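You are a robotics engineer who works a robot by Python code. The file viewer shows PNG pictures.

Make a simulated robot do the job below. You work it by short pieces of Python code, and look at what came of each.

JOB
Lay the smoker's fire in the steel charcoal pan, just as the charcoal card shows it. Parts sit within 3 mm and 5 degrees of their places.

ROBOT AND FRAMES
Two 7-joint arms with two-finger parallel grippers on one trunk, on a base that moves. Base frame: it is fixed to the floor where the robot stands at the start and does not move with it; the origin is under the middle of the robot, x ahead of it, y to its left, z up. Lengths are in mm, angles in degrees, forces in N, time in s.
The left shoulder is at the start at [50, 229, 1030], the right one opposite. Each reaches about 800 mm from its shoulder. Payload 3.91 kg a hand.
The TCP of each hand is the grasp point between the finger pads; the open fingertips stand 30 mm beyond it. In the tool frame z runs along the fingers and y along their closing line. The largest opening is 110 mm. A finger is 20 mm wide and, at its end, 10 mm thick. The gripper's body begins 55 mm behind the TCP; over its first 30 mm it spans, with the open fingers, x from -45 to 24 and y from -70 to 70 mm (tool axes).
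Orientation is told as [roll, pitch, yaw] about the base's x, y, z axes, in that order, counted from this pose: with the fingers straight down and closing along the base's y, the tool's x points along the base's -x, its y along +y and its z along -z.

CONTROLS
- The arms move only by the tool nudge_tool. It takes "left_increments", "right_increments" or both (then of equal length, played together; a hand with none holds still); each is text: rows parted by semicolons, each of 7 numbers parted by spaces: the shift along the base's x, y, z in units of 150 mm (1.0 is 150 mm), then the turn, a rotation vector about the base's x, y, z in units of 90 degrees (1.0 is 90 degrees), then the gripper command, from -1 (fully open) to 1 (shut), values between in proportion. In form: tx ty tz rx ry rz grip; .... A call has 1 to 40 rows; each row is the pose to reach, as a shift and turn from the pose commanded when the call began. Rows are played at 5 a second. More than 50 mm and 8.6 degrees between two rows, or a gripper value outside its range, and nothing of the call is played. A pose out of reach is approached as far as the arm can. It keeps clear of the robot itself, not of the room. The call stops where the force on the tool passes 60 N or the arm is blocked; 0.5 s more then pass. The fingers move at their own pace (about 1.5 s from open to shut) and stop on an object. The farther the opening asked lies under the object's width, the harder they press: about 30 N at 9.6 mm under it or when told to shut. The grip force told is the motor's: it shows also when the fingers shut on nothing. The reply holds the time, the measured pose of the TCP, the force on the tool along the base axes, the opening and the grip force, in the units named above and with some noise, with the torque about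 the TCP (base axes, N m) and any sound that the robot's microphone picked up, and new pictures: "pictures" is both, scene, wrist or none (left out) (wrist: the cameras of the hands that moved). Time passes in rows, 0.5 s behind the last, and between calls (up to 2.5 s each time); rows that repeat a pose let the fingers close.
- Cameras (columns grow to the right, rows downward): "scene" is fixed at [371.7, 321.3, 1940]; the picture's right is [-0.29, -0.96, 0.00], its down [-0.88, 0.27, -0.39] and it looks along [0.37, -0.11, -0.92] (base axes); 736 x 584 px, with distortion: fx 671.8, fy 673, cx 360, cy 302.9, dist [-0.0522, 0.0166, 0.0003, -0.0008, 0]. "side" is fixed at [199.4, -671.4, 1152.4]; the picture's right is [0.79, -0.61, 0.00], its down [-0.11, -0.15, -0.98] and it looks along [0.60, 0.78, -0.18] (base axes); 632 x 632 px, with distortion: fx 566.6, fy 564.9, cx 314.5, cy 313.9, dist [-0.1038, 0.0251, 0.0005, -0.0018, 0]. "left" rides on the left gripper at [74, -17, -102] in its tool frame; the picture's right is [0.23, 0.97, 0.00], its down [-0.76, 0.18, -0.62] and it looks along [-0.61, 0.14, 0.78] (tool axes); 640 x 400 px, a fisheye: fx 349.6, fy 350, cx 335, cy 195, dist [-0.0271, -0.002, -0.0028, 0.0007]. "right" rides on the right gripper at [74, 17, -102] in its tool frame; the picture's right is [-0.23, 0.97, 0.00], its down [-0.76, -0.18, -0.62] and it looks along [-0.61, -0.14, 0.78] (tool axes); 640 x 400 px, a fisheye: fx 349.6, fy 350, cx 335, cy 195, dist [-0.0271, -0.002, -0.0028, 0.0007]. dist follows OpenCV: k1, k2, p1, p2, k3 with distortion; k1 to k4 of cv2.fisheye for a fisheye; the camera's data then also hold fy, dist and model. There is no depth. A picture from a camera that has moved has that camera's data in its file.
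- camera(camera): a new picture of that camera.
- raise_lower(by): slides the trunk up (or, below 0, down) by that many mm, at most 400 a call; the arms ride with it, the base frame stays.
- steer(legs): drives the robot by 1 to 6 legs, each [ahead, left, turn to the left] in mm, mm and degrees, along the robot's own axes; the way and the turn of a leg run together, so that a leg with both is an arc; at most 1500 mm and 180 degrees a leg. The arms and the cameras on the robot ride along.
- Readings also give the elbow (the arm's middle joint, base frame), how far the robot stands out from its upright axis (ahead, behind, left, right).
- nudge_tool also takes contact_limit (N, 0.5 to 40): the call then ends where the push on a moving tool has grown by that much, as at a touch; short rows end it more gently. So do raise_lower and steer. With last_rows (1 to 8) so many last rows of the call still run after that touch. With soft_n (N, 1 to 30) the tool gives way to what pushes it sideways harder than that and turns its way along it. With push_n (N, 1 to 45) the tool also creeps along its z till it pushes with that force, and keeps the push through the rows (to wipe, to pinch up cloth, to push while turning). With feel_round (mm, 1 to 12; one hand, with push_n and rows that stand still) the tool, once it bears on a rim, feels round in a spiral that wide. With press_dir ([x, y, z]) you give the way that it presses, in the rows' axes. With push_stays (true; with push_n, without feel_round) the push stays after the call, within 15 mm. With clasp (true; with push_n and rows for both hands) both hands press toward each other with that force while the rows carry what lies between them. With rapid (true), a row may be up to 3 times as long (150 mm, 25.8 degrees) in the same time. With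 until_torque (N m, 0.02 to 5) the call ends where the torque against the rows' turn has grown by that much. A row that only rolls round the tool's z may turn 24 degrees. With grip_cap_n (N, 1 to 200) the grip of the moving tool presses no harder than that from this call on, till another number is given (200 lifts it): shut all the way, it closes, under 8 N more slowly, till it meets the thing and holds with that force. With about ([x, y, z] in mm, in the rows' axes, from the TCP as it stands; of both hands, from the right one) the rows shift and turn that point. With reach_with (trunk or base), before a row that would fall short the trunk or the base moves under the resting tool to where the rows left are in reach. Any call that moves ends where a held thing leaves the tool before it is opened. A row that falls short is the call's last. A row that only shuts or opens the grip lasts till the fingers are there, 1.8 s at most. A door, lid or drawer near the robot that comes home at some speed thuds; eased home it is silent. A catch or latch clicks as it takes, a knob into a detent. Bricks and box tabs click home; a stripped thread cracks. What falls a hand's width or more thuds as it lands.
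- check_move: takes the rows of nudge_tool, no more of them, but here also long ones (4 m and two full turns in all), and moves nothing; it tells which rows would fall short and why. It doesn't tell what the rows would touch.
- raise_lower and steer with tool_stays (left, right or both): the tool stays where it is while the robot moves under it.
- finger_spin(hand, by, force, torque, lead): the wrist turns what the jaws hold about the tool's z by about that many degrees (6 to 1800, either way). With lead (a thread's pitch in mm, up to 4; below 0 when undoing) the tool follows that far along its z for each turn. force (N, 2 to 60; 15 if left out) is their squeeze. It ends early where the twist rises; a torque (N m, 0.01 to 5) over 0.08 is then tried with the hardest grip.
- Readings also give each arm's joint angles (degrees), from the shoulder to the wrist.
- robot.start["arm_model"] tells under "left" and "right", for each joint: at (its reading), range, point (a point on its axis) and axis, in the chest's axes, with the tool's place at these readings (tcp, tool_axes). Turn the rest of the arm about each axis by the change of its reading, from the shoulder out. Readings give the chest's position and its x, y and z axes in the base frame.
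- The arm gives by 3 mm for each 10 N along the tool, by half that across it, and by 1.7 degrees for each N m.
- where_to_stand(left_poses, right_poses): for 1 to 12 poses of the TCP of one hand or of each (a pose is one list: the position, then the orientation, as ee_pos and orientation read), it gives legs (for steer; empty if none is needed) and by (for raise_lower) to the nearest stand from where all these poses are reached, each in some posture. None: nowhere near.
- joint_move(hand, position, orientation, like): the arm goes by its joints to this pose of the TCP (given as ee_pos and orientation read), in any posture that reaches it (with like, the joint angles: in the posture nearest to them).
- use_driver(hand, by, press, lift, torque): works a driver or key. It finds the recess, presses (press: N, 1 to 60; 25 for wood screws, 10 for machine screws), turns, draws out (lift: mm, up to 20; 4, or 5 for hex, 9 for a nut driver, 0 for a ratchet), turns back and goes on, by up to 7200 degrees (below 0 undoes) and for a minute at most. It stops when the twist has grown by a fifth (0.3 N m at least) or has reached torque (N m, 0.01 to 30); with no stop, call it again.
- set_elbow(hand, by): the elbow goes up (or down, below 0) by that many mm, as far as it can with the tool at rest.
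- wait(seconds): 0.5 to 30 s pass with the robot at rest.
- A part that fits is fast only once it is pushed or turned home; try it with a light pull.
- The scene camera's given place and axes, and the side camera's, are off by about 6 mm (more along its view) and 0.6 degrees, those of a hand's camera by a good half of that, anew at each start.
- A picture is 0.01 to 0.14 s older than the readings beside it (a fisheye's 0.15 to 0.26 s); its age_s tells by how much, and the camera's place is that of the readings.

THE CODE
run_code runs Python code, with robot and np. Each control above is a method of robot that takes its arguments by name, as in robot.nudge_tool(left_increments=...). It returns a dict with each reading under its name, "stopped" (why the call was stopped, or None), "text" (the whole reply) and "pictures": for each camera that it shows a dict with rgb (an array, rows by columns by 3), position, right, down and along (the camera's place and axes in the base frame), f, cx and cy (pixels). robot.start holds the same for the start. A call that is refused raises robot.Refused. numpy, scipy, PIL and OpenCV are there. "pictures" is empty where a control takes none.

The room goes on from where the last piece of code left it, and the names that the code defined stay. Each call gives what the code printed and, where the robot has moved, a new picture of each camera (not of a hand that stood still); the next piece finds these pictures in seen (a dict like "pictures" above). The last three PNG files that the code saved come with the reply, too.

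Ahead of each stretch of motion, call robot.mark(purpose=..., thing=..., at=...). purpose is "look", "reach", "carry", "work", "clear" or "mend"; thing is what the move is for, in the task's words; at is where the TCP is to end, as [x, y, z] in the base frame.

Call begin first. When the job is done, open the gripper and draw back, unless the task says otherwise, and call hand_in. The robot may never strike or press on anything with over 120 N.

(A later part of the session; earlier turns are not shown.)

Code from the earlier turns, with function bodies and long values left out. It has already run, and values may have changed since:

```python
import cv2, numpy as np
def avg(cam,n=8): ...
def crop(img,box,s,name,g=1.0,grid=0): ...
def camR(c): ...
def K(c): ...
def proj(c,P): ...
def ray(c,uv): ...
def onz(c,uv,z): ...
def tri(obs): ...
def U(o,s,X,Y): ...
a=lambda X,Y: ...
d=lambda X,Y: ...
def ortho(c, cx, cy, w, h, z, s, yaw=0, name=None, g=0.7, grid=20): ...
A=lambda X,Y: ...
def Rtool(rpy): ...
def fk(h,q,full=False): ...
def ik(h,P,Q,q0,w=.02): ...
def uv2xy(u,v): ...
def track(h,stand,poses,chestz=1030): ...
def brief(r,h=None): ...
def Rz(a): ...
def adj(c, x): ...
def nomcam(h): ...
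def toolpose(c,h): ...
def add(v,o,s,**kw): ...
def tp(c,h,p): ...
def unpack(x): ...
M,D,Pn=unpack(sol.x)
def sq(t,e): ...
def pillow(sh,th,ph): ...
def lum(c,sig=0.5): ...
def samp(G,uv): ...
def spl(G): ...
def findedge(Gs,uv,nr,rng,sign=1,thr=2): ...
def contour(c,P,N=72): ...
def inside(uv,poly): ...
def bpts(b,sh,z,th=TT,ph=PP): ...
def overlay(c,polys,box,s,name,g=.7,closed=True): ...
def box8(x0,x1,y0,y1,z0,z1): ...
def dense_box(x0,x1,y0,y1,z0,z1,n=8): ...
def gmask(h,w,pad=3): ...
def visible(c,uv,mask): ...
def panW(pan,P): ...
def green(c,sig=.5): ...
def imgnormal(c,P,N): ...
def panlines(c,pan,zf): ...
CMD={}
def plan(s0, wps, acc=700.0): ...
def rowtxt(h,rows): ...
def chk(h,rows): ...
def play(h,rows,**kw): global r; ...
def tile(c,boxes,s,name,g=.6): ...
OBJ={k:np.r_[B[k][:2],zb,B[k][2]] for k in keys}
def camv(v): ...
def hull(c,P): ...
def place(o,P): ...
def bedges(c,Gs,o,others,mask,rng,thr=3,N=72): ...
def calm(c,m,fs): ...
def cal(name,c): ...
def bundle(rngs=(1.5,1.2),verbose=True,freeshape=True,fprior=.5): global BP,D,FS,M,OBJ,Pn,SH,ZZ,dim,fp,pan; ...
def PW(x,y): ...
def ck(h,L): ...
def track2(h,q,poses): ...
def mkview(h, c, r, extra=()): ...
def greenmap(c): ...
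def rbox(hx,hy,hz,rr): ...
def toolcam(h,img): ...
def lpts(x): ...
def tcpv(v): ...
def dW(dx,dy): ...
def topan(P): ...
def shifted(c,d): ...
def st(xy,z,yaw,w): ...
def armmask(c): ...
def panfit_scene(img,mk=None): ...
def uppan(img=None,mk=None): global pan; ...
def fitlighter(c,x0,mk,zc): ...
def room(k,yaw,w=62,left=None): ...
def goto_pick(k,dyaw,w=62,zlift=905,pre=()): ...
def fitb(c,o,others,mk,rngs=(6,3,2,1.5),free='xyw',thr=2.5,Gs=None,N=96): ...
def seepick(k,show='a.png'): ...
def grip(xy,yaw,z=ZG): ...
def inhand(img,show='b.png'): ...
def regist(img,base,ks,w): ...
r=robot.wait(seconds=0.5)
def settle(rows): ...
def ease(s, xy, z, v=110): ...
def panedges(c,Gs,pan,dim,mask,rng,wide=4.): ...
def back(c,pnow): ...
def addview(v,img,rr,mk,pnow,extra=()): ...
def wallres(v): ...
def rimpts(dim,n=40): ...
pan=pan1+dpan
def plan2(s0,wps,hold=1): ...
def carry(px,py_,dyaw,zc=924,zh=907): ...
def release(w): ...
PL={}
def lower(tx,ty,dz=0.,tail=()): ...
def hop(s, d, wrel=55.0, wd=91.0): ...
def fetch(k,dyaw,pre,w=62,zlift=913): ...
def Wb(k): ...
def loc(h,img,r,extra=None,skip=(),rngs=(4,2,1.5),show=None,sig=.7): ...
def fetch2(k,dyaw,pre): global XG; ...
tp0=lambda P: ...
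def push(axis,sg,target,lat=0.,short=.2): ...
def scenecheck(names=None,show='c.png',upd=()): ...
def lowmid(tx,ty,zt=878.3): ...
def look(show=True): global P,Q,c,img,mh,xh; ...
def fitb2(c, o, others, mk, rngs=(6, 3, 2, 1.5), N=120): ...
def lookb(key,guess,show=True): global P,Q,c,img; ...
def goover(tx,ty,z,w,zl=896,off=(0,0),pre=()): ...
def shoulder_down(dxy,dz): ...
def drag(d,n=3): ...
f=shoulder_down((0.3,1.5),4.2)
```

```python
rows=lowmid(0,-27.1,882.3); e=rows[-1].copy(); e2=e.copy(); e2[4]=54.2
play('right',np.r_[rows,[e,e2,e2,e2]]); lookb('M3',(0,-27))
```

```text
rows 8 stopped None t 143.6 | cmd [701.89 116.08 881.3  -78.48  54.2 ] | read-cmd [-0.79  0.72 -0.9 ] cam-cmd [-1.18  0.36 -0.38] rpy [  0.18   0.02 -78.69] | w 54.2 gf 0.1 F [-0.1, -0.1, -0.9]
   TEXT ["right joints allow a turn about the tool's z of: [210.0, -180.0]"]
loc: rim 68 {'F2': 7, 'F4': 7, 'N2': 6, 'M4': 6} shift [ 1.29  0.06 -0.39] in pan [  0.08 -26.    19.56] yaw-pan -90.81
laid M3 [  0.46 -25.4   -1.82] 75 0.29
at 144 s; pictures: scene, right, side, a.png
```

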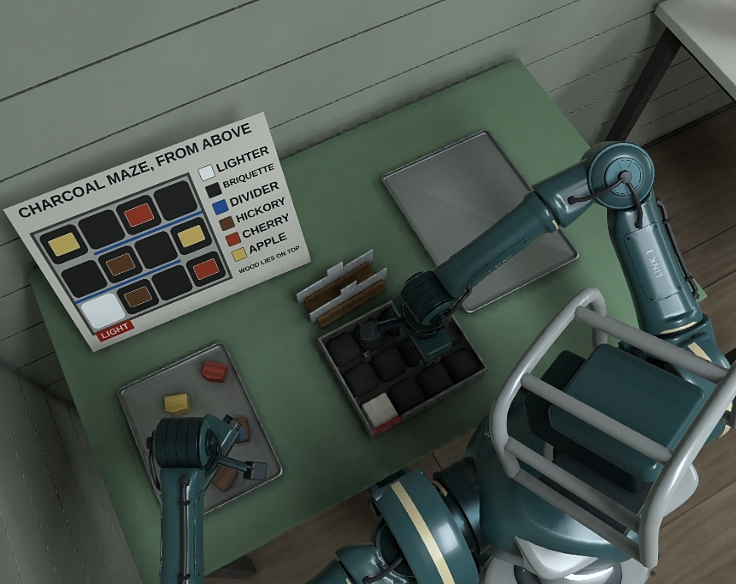

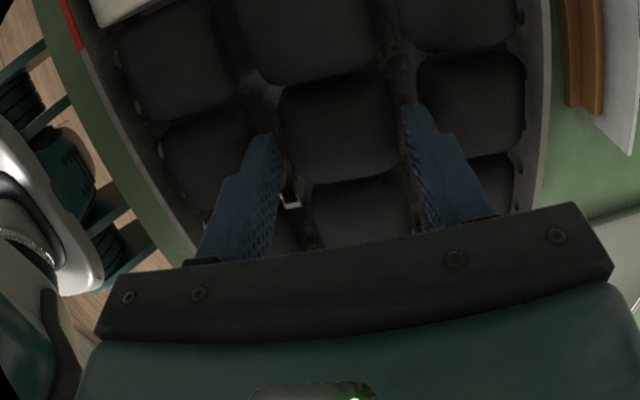

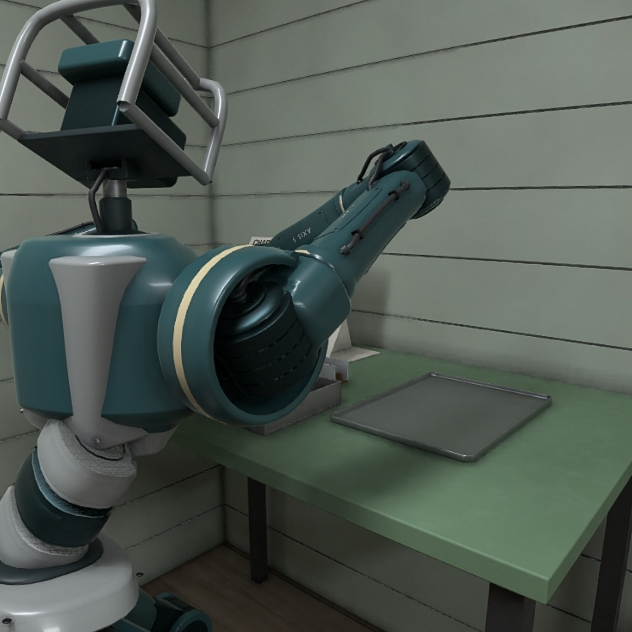

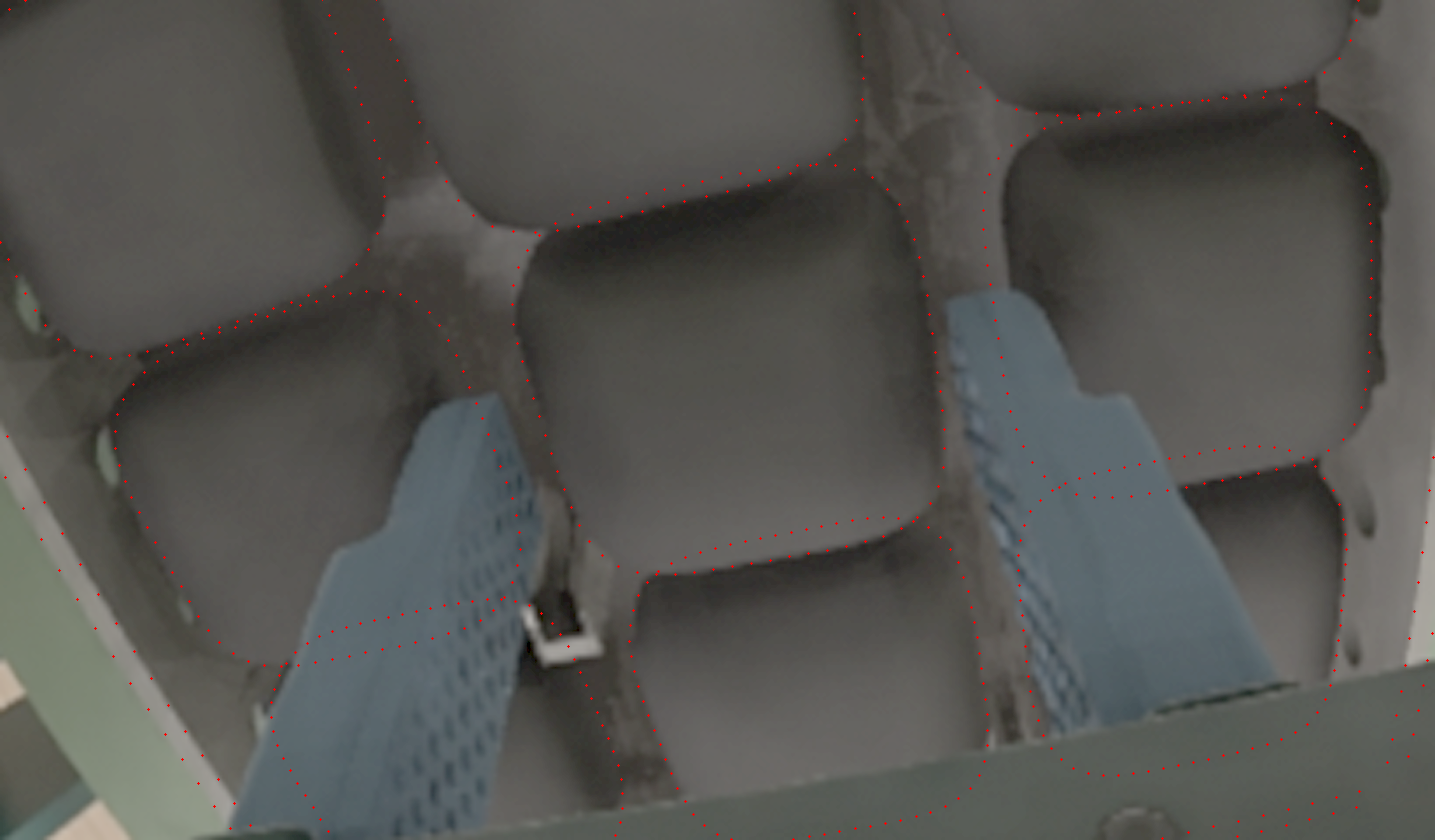

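```python
old={k:list(v) for k,v in PL.items()}
lookb('F3',(63,-27)); 
for k in ['N3','M2','M4','F2','N2']:
    try: lookb(k,old[k][:2],show=False); 
    except Exception as ex: print(k,ex)
    PL[k]=old[k]
lookb('M3',(0.4,-25.6),show=False)
lookb('F3',(63,-27))
scenecheck(['F3','F2','F4','N3','M2'])
```

```text
loc: rim 68 {'F2': 8, 'F4': 7, 'N2': 5, 'M4': 7, 'M3': 7} shift [ 1.31  0.05 -0.37] in pan [  0.1  -26.01  19.57] yaw-pan -90.81
laid F3 [ 63.11 -26.42  -2.06] 54 0.47
loc: rim 69 {'F2': 6, 'F4': 7, 'F3': 16, 'N2': 6, 'M4': 6, 'M3': 8} shift [ 1.25  0.17 -0.38] in pan [  0.07 -25.88  19.57] yaw-pan -90.81
laid N3 [-61.87 -26.74   0.11] 41 0.14
loc: rim 69 {'F2': 7, 'F4': 7, 'F3': 16, 'N2': 5, 'M4': 7, 'M3': 10} shift [ 1.3   0.17 -0.39] in pan [  0.11 -25.89  19.56] yaw-pan -90.81
laid M2 [-0.54 26.62  0.03] 59 0.15
loc: rim 68 {'F2': 7, 'F4': 7, 'F3': 16, 'N2': 5, 'M3': 9} shift [ 1.27  0.19 -0.41] in pan [  0.09 -25.87  19.53] yaw-pan -90.81
laid M4 [  0.23 -80.39  -0.56] 38 0.3
loc: rim 67 {'F4': 7, 'F3': 16, 'M4': 5, 'M3': 8} shift [ 1.26  0.25 -0.4 ] in pan [  0.09 -25.81  19.54] yaw-pan -90.81
laid F2 [60.91 27.92  0.25] 43 0.17
loc: rim 68 {'F2': 7, 'F4': 7, 'F3': 16, 'M4': 7, 'M3': 10} shift [ 1.33  0.03 -0.38] in pan [  0.11 -26.04  19.56] yaw-pan -90.81
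laid N2 [-60.38  27.77   0.23] 69 0.24
loc: rim 69 {'F2': 7, 'F4': 7, 'F3': 16, 'N2': 6, 'M4': 6} shift [ 1.29  0.16 -0.35] in pan [  0.1  -25.91  19.59] yaw-pan -90.81
laid M3 [  0.5  -25.34  -1.67] 78 0.34
loc: rim 65 {'F2': 8, 'F4': 7, 'N2': 6, 'M4': 6, 'M3': 6} shift [ 1.31  0.02 -0.38] in pan [  0.1  -26.05  19.56] yaw-pan -90.81
laid F3 [ 63.11 -26.44  -2.16] 56 0.46
pan [696.72 142.02 860.72  12.12] change [ 0.06 -0.06  0.    0.  ] n 209
 scene F3 [ 63.03 -26.94] yaw -3.0 32 0.14
 scene F2 [60.87 27.39] yaw -0.5 50 0.21
 scene F4 [ 67.85 -85.76] yaw -1.5 11 0.08
 scene N3 [-62.5  -27.51] yaw 2.2 21 0.16
 scene M2 [-0.91 26.99] yaw 0.8 53 0.2
at 144 s; pictures: a.png, c.png
```

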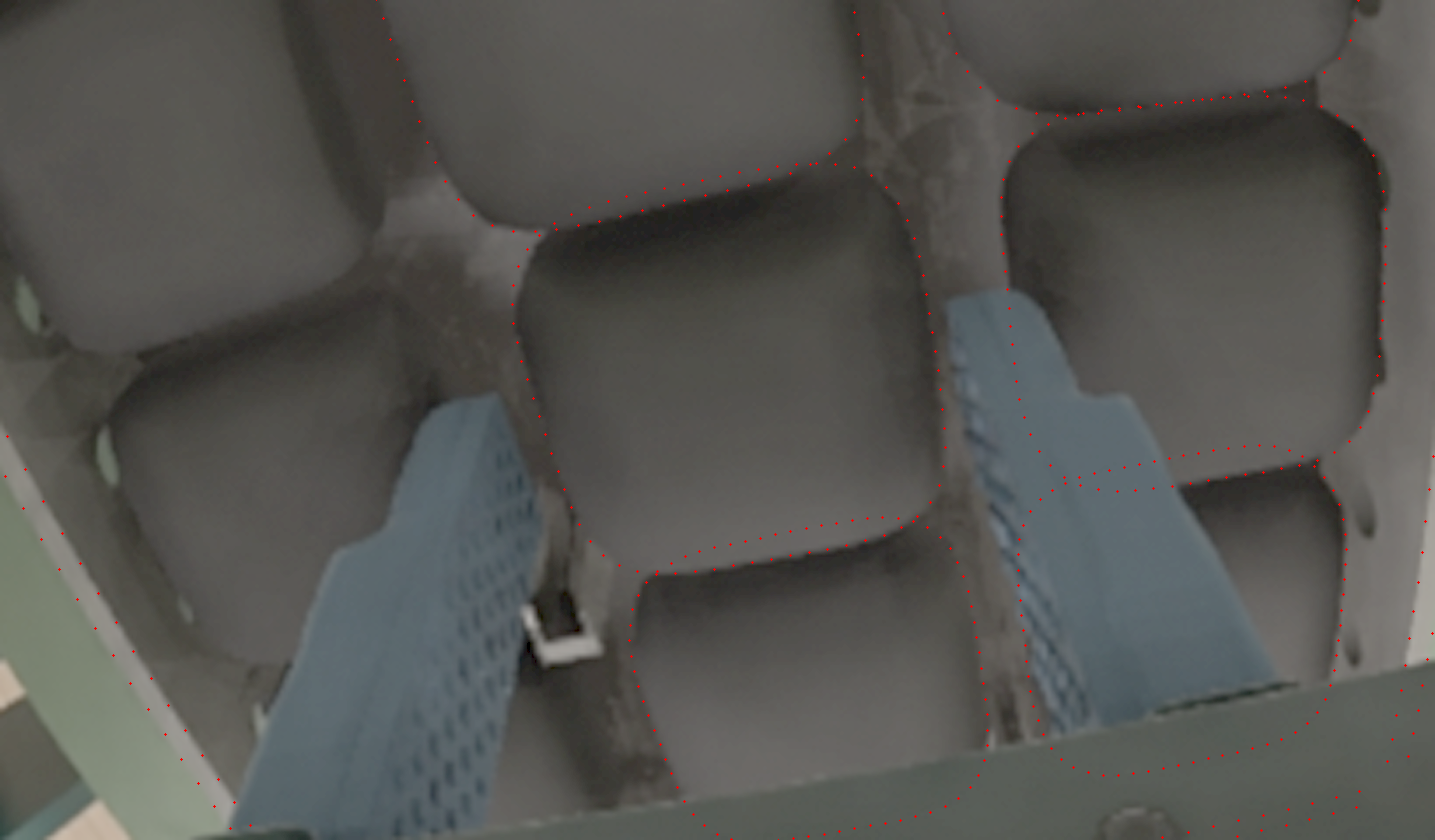

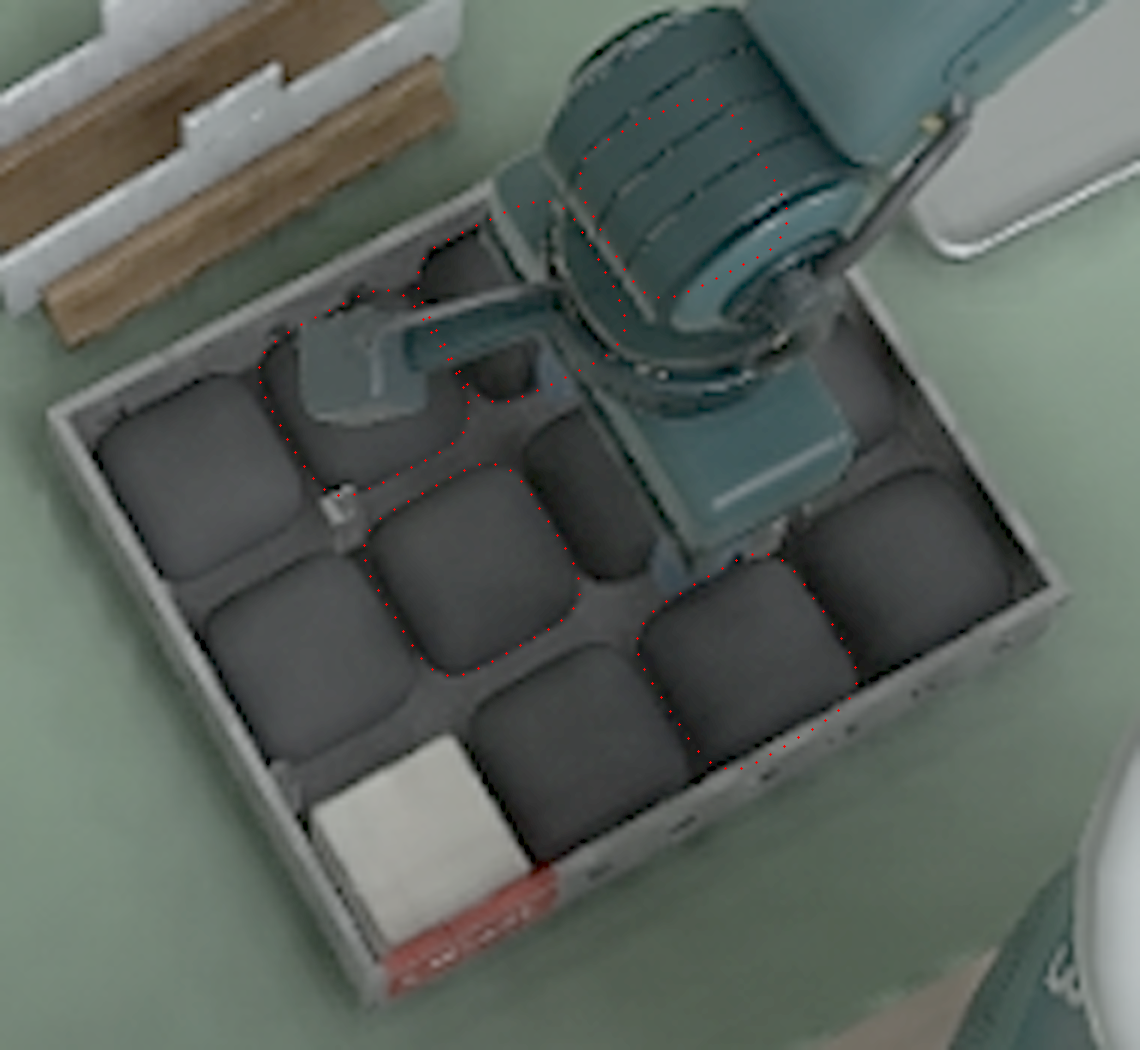

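```python
PL['N3']=[-61.9,-27.2,0.2]; PL['M3']=[.4,-25.8,-1.7]
s=CMD['right'].copy(); t=PW(62.6,-26.8)
robot.mark(purpose='clear',thing='briquette',at=[t[0],t[1],894])
rows=plan2(s,[(st(s,897,s[3],s[4]),110,5),(st(t,897,pan[3]-90,s[4]),160,3),(st(t,894,pan[3]-90,s[4]),50,0)],hold=1)
i0=np.argmax(rows[:,2]>892)+1; rows[i0:,4]=28.5; print(rows)
play('right',np.r_[rows,rows[-1:]]); lookb('F3',(62.5,-26.8))
```

```text
[[701.9  116.09 892.46 -78.48  54.2 ]
 [726.89 121.3  897.   -78.24  28.5 ]
 [754.47 127.06 897.   -77.97  28.5 ]
 [763.55 128.96 894.   -77.88  28.5 ]
 [763.55 128.96 894.   -77.88  28.5 ]]
rows 6 stopped None t 144.9 | cmd [763.55 128.96 894.   -77.88  28.5 ] | read-cmd [-0.55  0.74 -0.9 ] cam-cmd [-0.71  0.18  0.12] rpy [  0.13   0.03 -78.3 ] | w 28.5 gf 0.0 F [-0.7, -0.6, -0.2]
   TEXT ["right joints allow a turn about the tool's z of: [220.0, -170.0]"]
loc: rim 56 {'N2': 9, 'M2': 8, 'M1': 5} shift [0.77 0.51 0.29] in pan [ 62.94 -25.88  33.18] yaw-pan -90.42
laid F3 [ 63.95 -26.33   0.18] 49 0.29
at 145 s; pictures: scene, right, side, a.png
```

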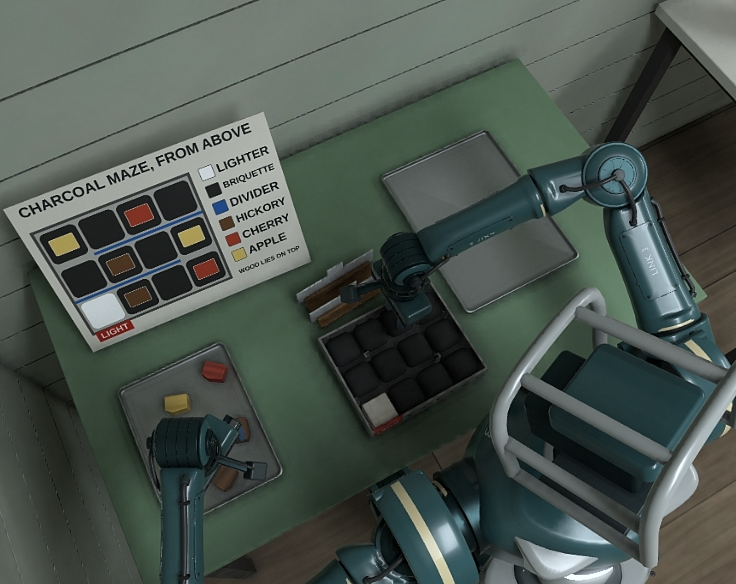

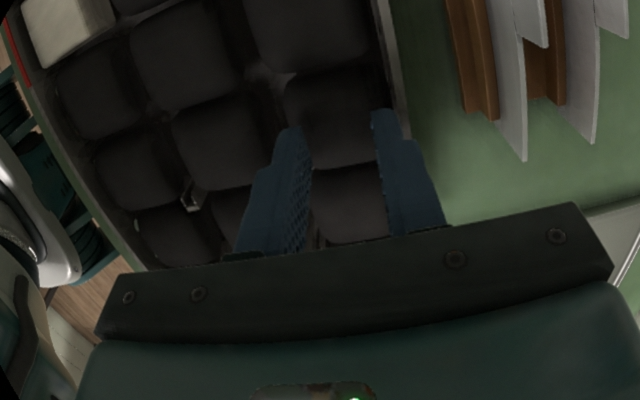

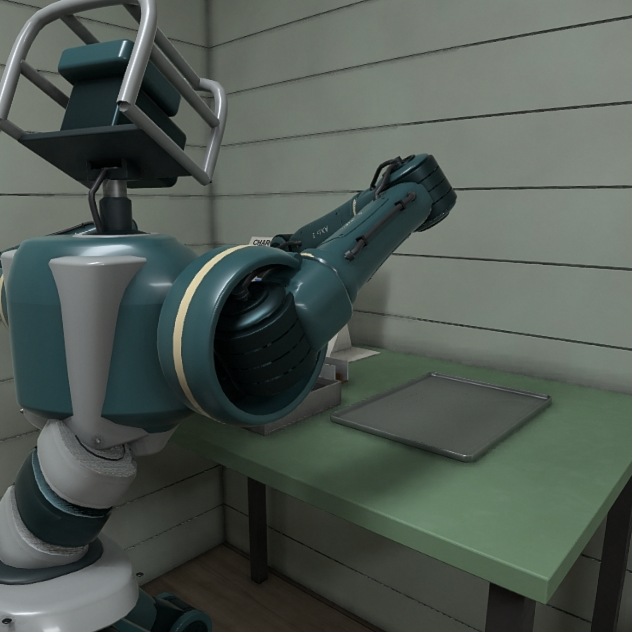

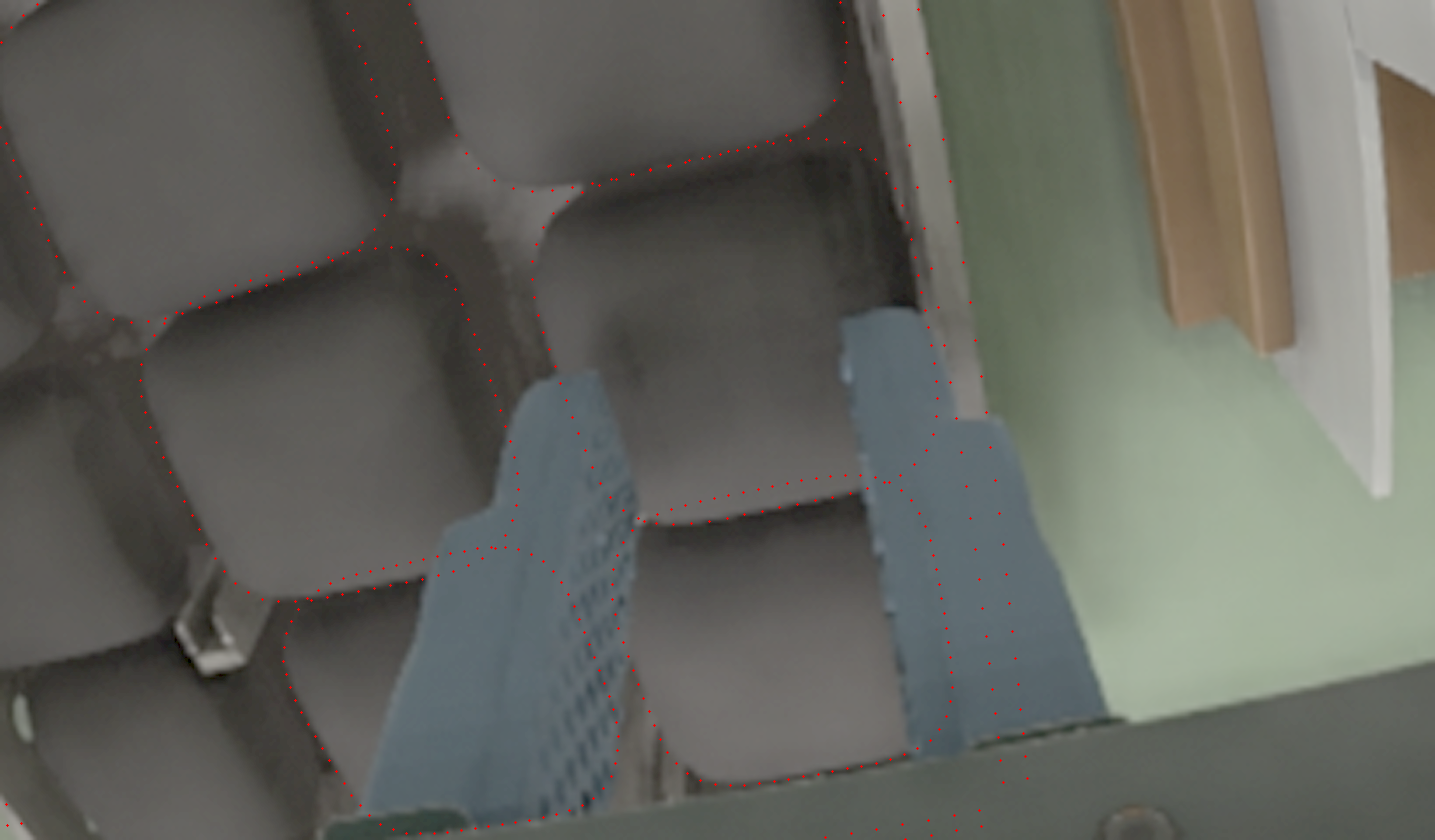

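```python
t=PW(61,-27); robot.mark(purpose='mend',thing='briquette',at=[t[0],t[1],886])
s=CMD['right'].copy(); s[:2]+=dW(0.5,-.4); a=s.copy(); a[2]-=5; b=s.copy(); b[2]-=7.3; s[2]-=8
play('right',[a,b,s,s,s]); f=r['right_ft_force'][2]
lookb('F3',(63.5,-26.5),show=False)
if 2<f<9: drag((-2.3,-0.3),2)
lookb('F3',(62,-26.8))
```

```text
rows 5 stopped None t 146.0 | cmd [764.12 128.67 886.   -77.88  28.5 ] | read-cmd [1.08 1.73 1.4 ] cam-cmd [0.15 1.42 0.35] rpy [  0.21  -0.01 -78.17] | w 28.5 gf 0.3 F [-0.4, 0.2, 0.5]
   TEXT ["right joints allow a turn about the tool's z of: [220.0, -170.0]"]
loc: rim 51 {'N2': 10, 'M2': 8, 'M1': 8} shift [ 0.5  -0.38 -0.78] in pan [ 64.44 -26.27  25.38] yaw-pan -90.35
laid F3 [ 64.4  -26.32   0.04] 43 0.2
loc: rim 51 {'N2': 10, 'M2': 7, 'M1': 8} shift [ 0.52 -0.4  -0.84] in pan [ 64.46 -26.29  25.31] yaw-pan -90.35
laid F3 [ 64.46 -26.3    0.01] 42 0.21
at 146 s; pictures: scene, right, side, a.png
```

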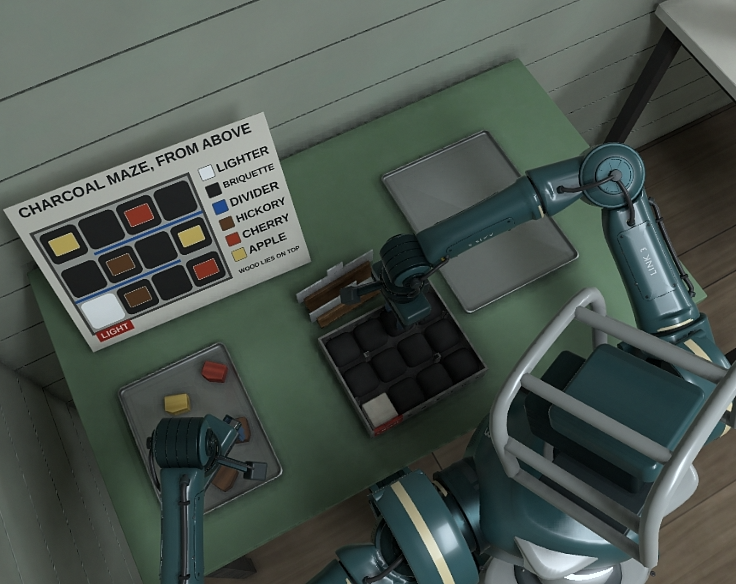

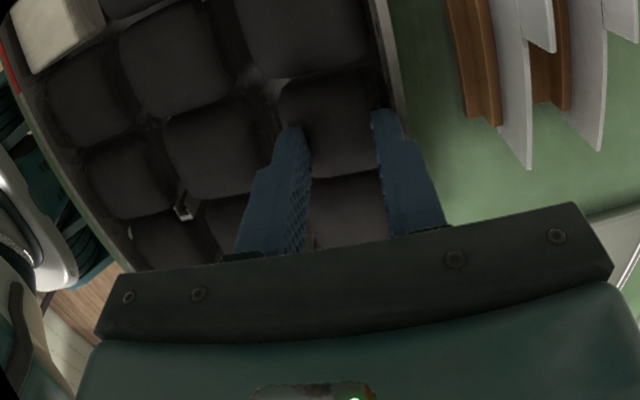

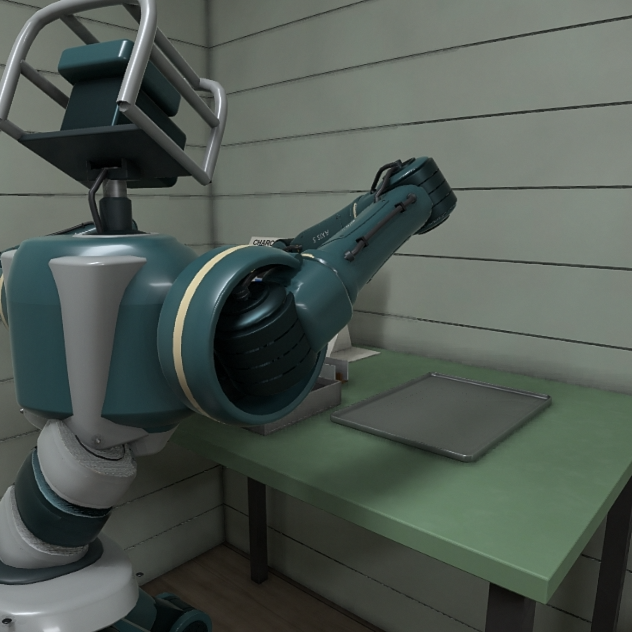

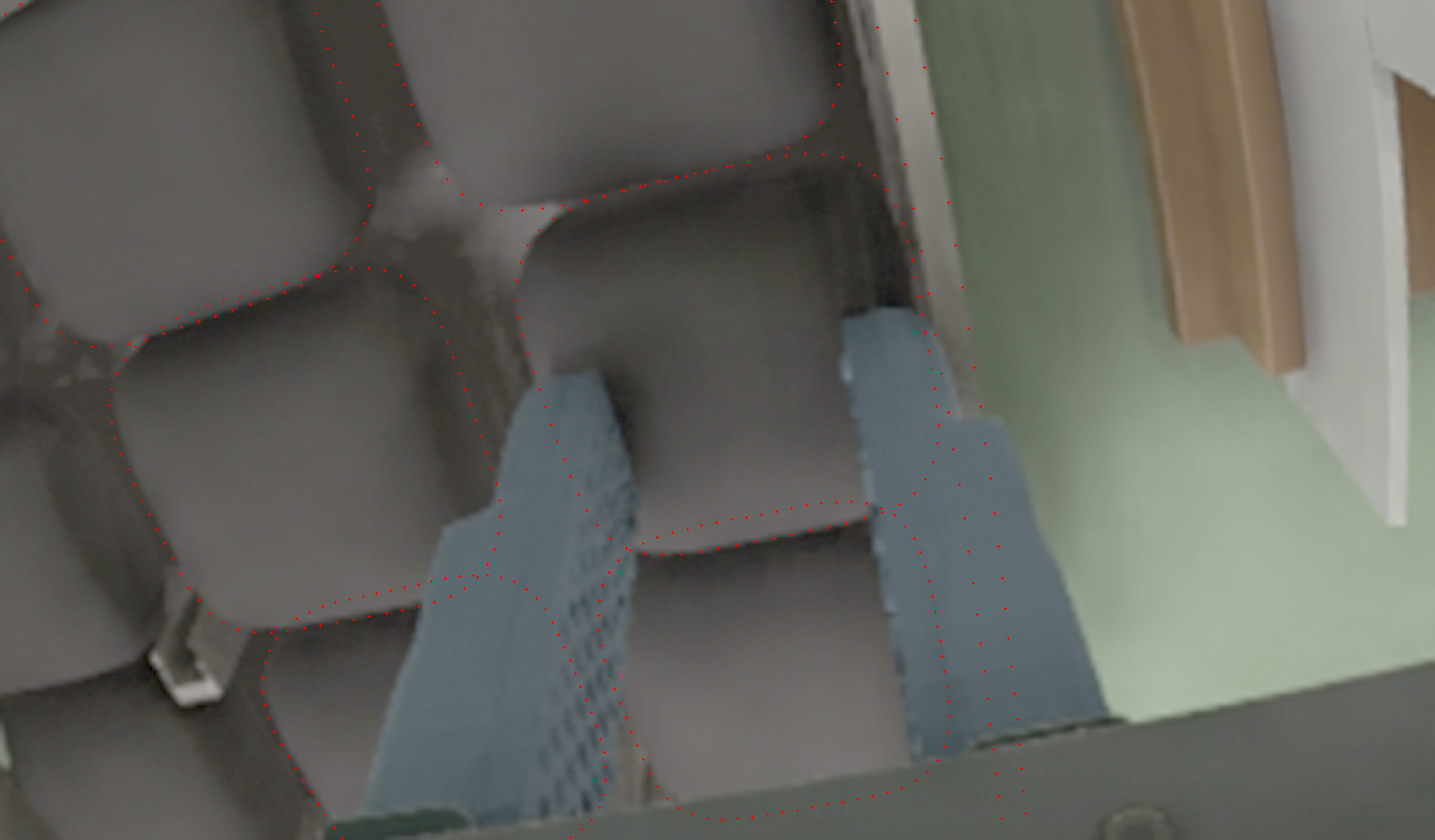

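```python
s=CMD['right'].copy(); s[2]-=1.3
rows=[s]+[st(s[:2]+dW(-3.3,-.4)*k/3,s[2],s[3],s[4]) for k in (1,2,3)]
play('right',rows+rows[-1:]*2); lookb('F3',(62.3,-26.8))
```

```text
rows 6 stopped None t 147.3 | cmd [760.98 127.59 884.7  -77.88  28.5 ] | read-cmd [2.22 0.51 2.1 ] cam-cmd [0.67 1.23 1.8 ] rpy [  0.43   0.13 -78.28] | w 29.0 gf 0.9 F [2.6, -0.6, 5.1]
   TEXT ["right joints allow a turn about the tool's z of: [220.0, -170.0]"]
loc: rim 52 {'N2': 11, 'M2': 6, 'M1': 6} shift [ 0.93  0.58 -0.96] in pan [ 62.43 -26.68  24.97] yaw-pan -90.35
laid F3 [ 62.79 -26.67  -0.11] 48 0.22
at 147 s; pictures: scene, side, a.png
```

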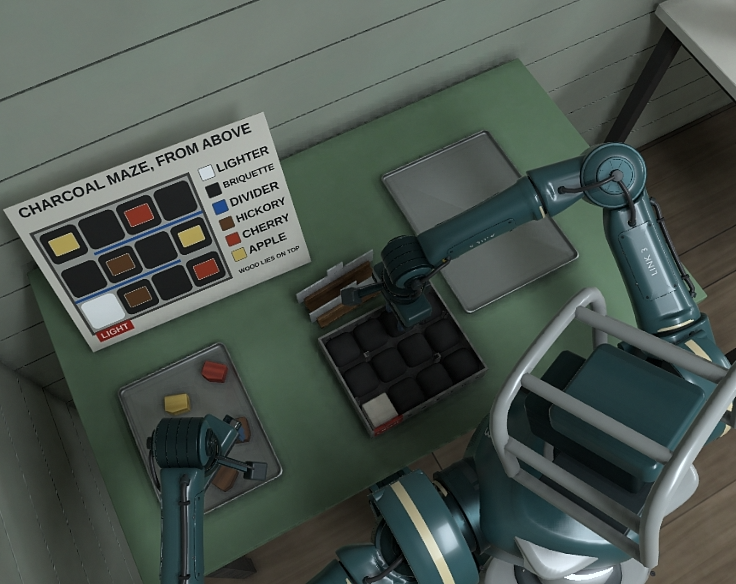

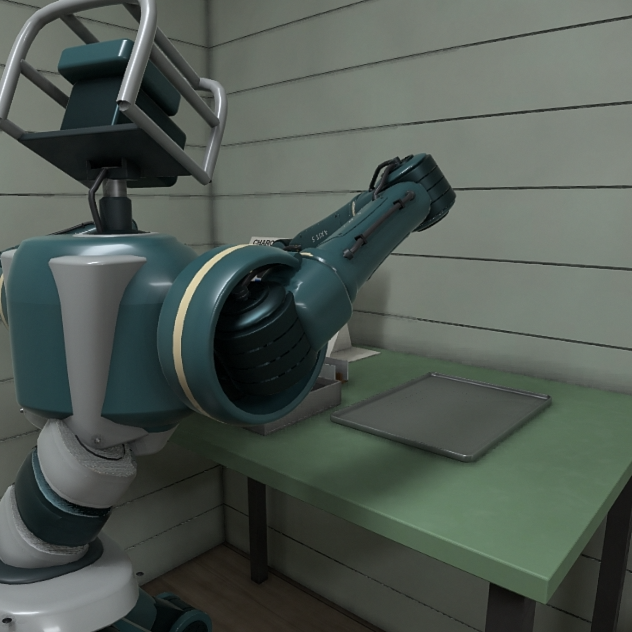

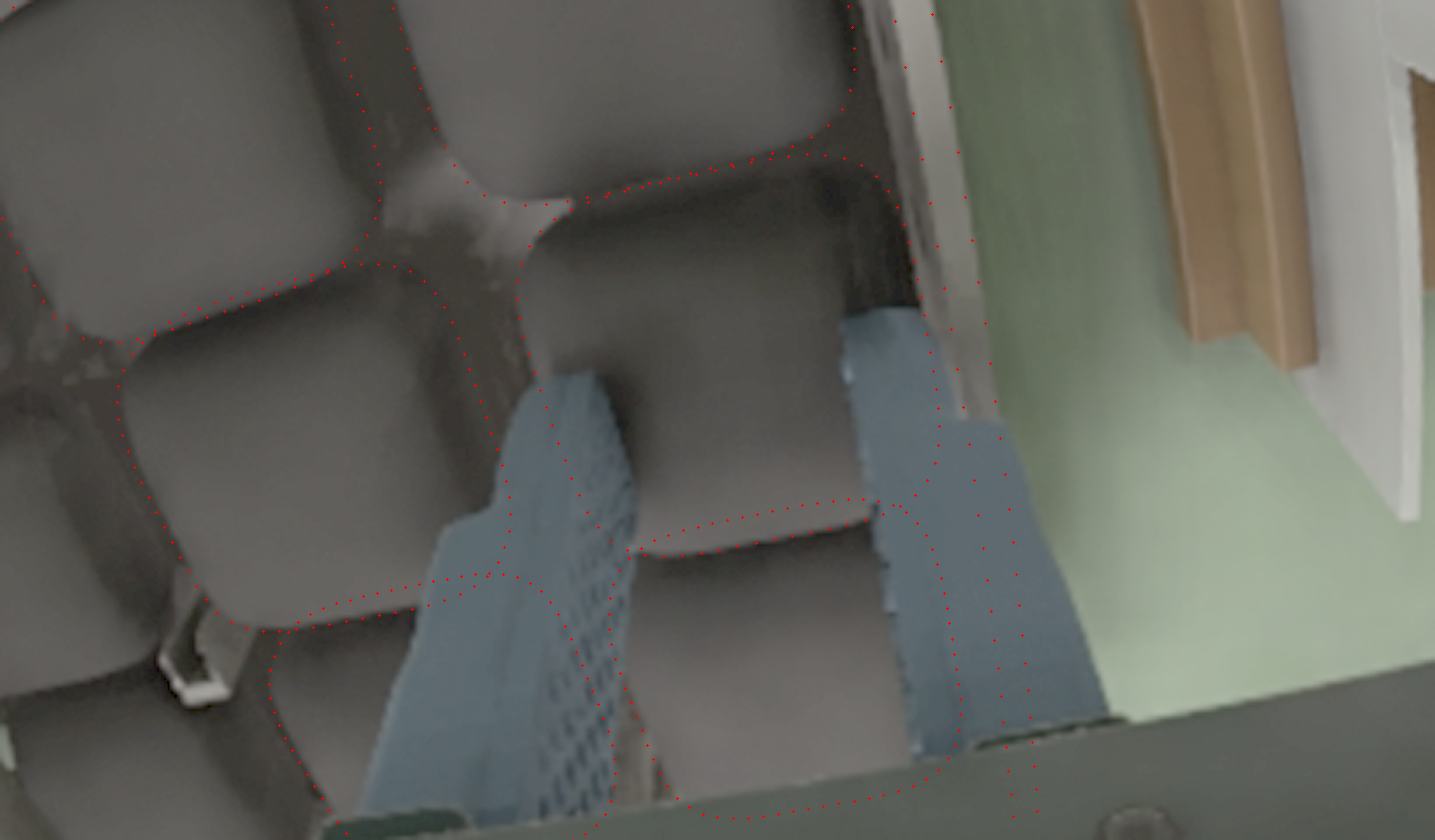

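```python
sc=avg('scene',12); crop(sc['rgb'],(285,235,400,335),11,'a.png',g=.8)
wi=avg('right',10); crop(wi['rgb'],(420,0,640,200),6,'b.png',g=.7)
VD=[('right',cal('right',mkview('right',wi,r)))]
for v in ['r1','r2','l1','l2']:
    c_=camv(v); print(v,c_['position'],proj(c_,np.array([Pn['nTL'],Pn['nTR'],Pn['fTL'],Pn['fTR']])).round())
```

```text
r1 [ 591.72  -32.1  1263.42] [[559. 127.]
 [463. 158.]
 [559. 151.]
 [468. 182.]]
r2 [ 738.91  -19.94 1263.91] [[563.  43.]
 [455.  63.]
 [564.  73.]
 [461.  96.]]
l1 [ 482.    324.41 1174.  ] [[208. 222.]
 [107. 213.]
 [214. 246.]
 [116. 235.]]
l2 [ 605.74  327.62 1173.95] [[207. 133.]
 [ 87. 126.]
 [210. 168.]
 [ 95. 157.]]
at 147 s; pictures: a.png, b.png
```

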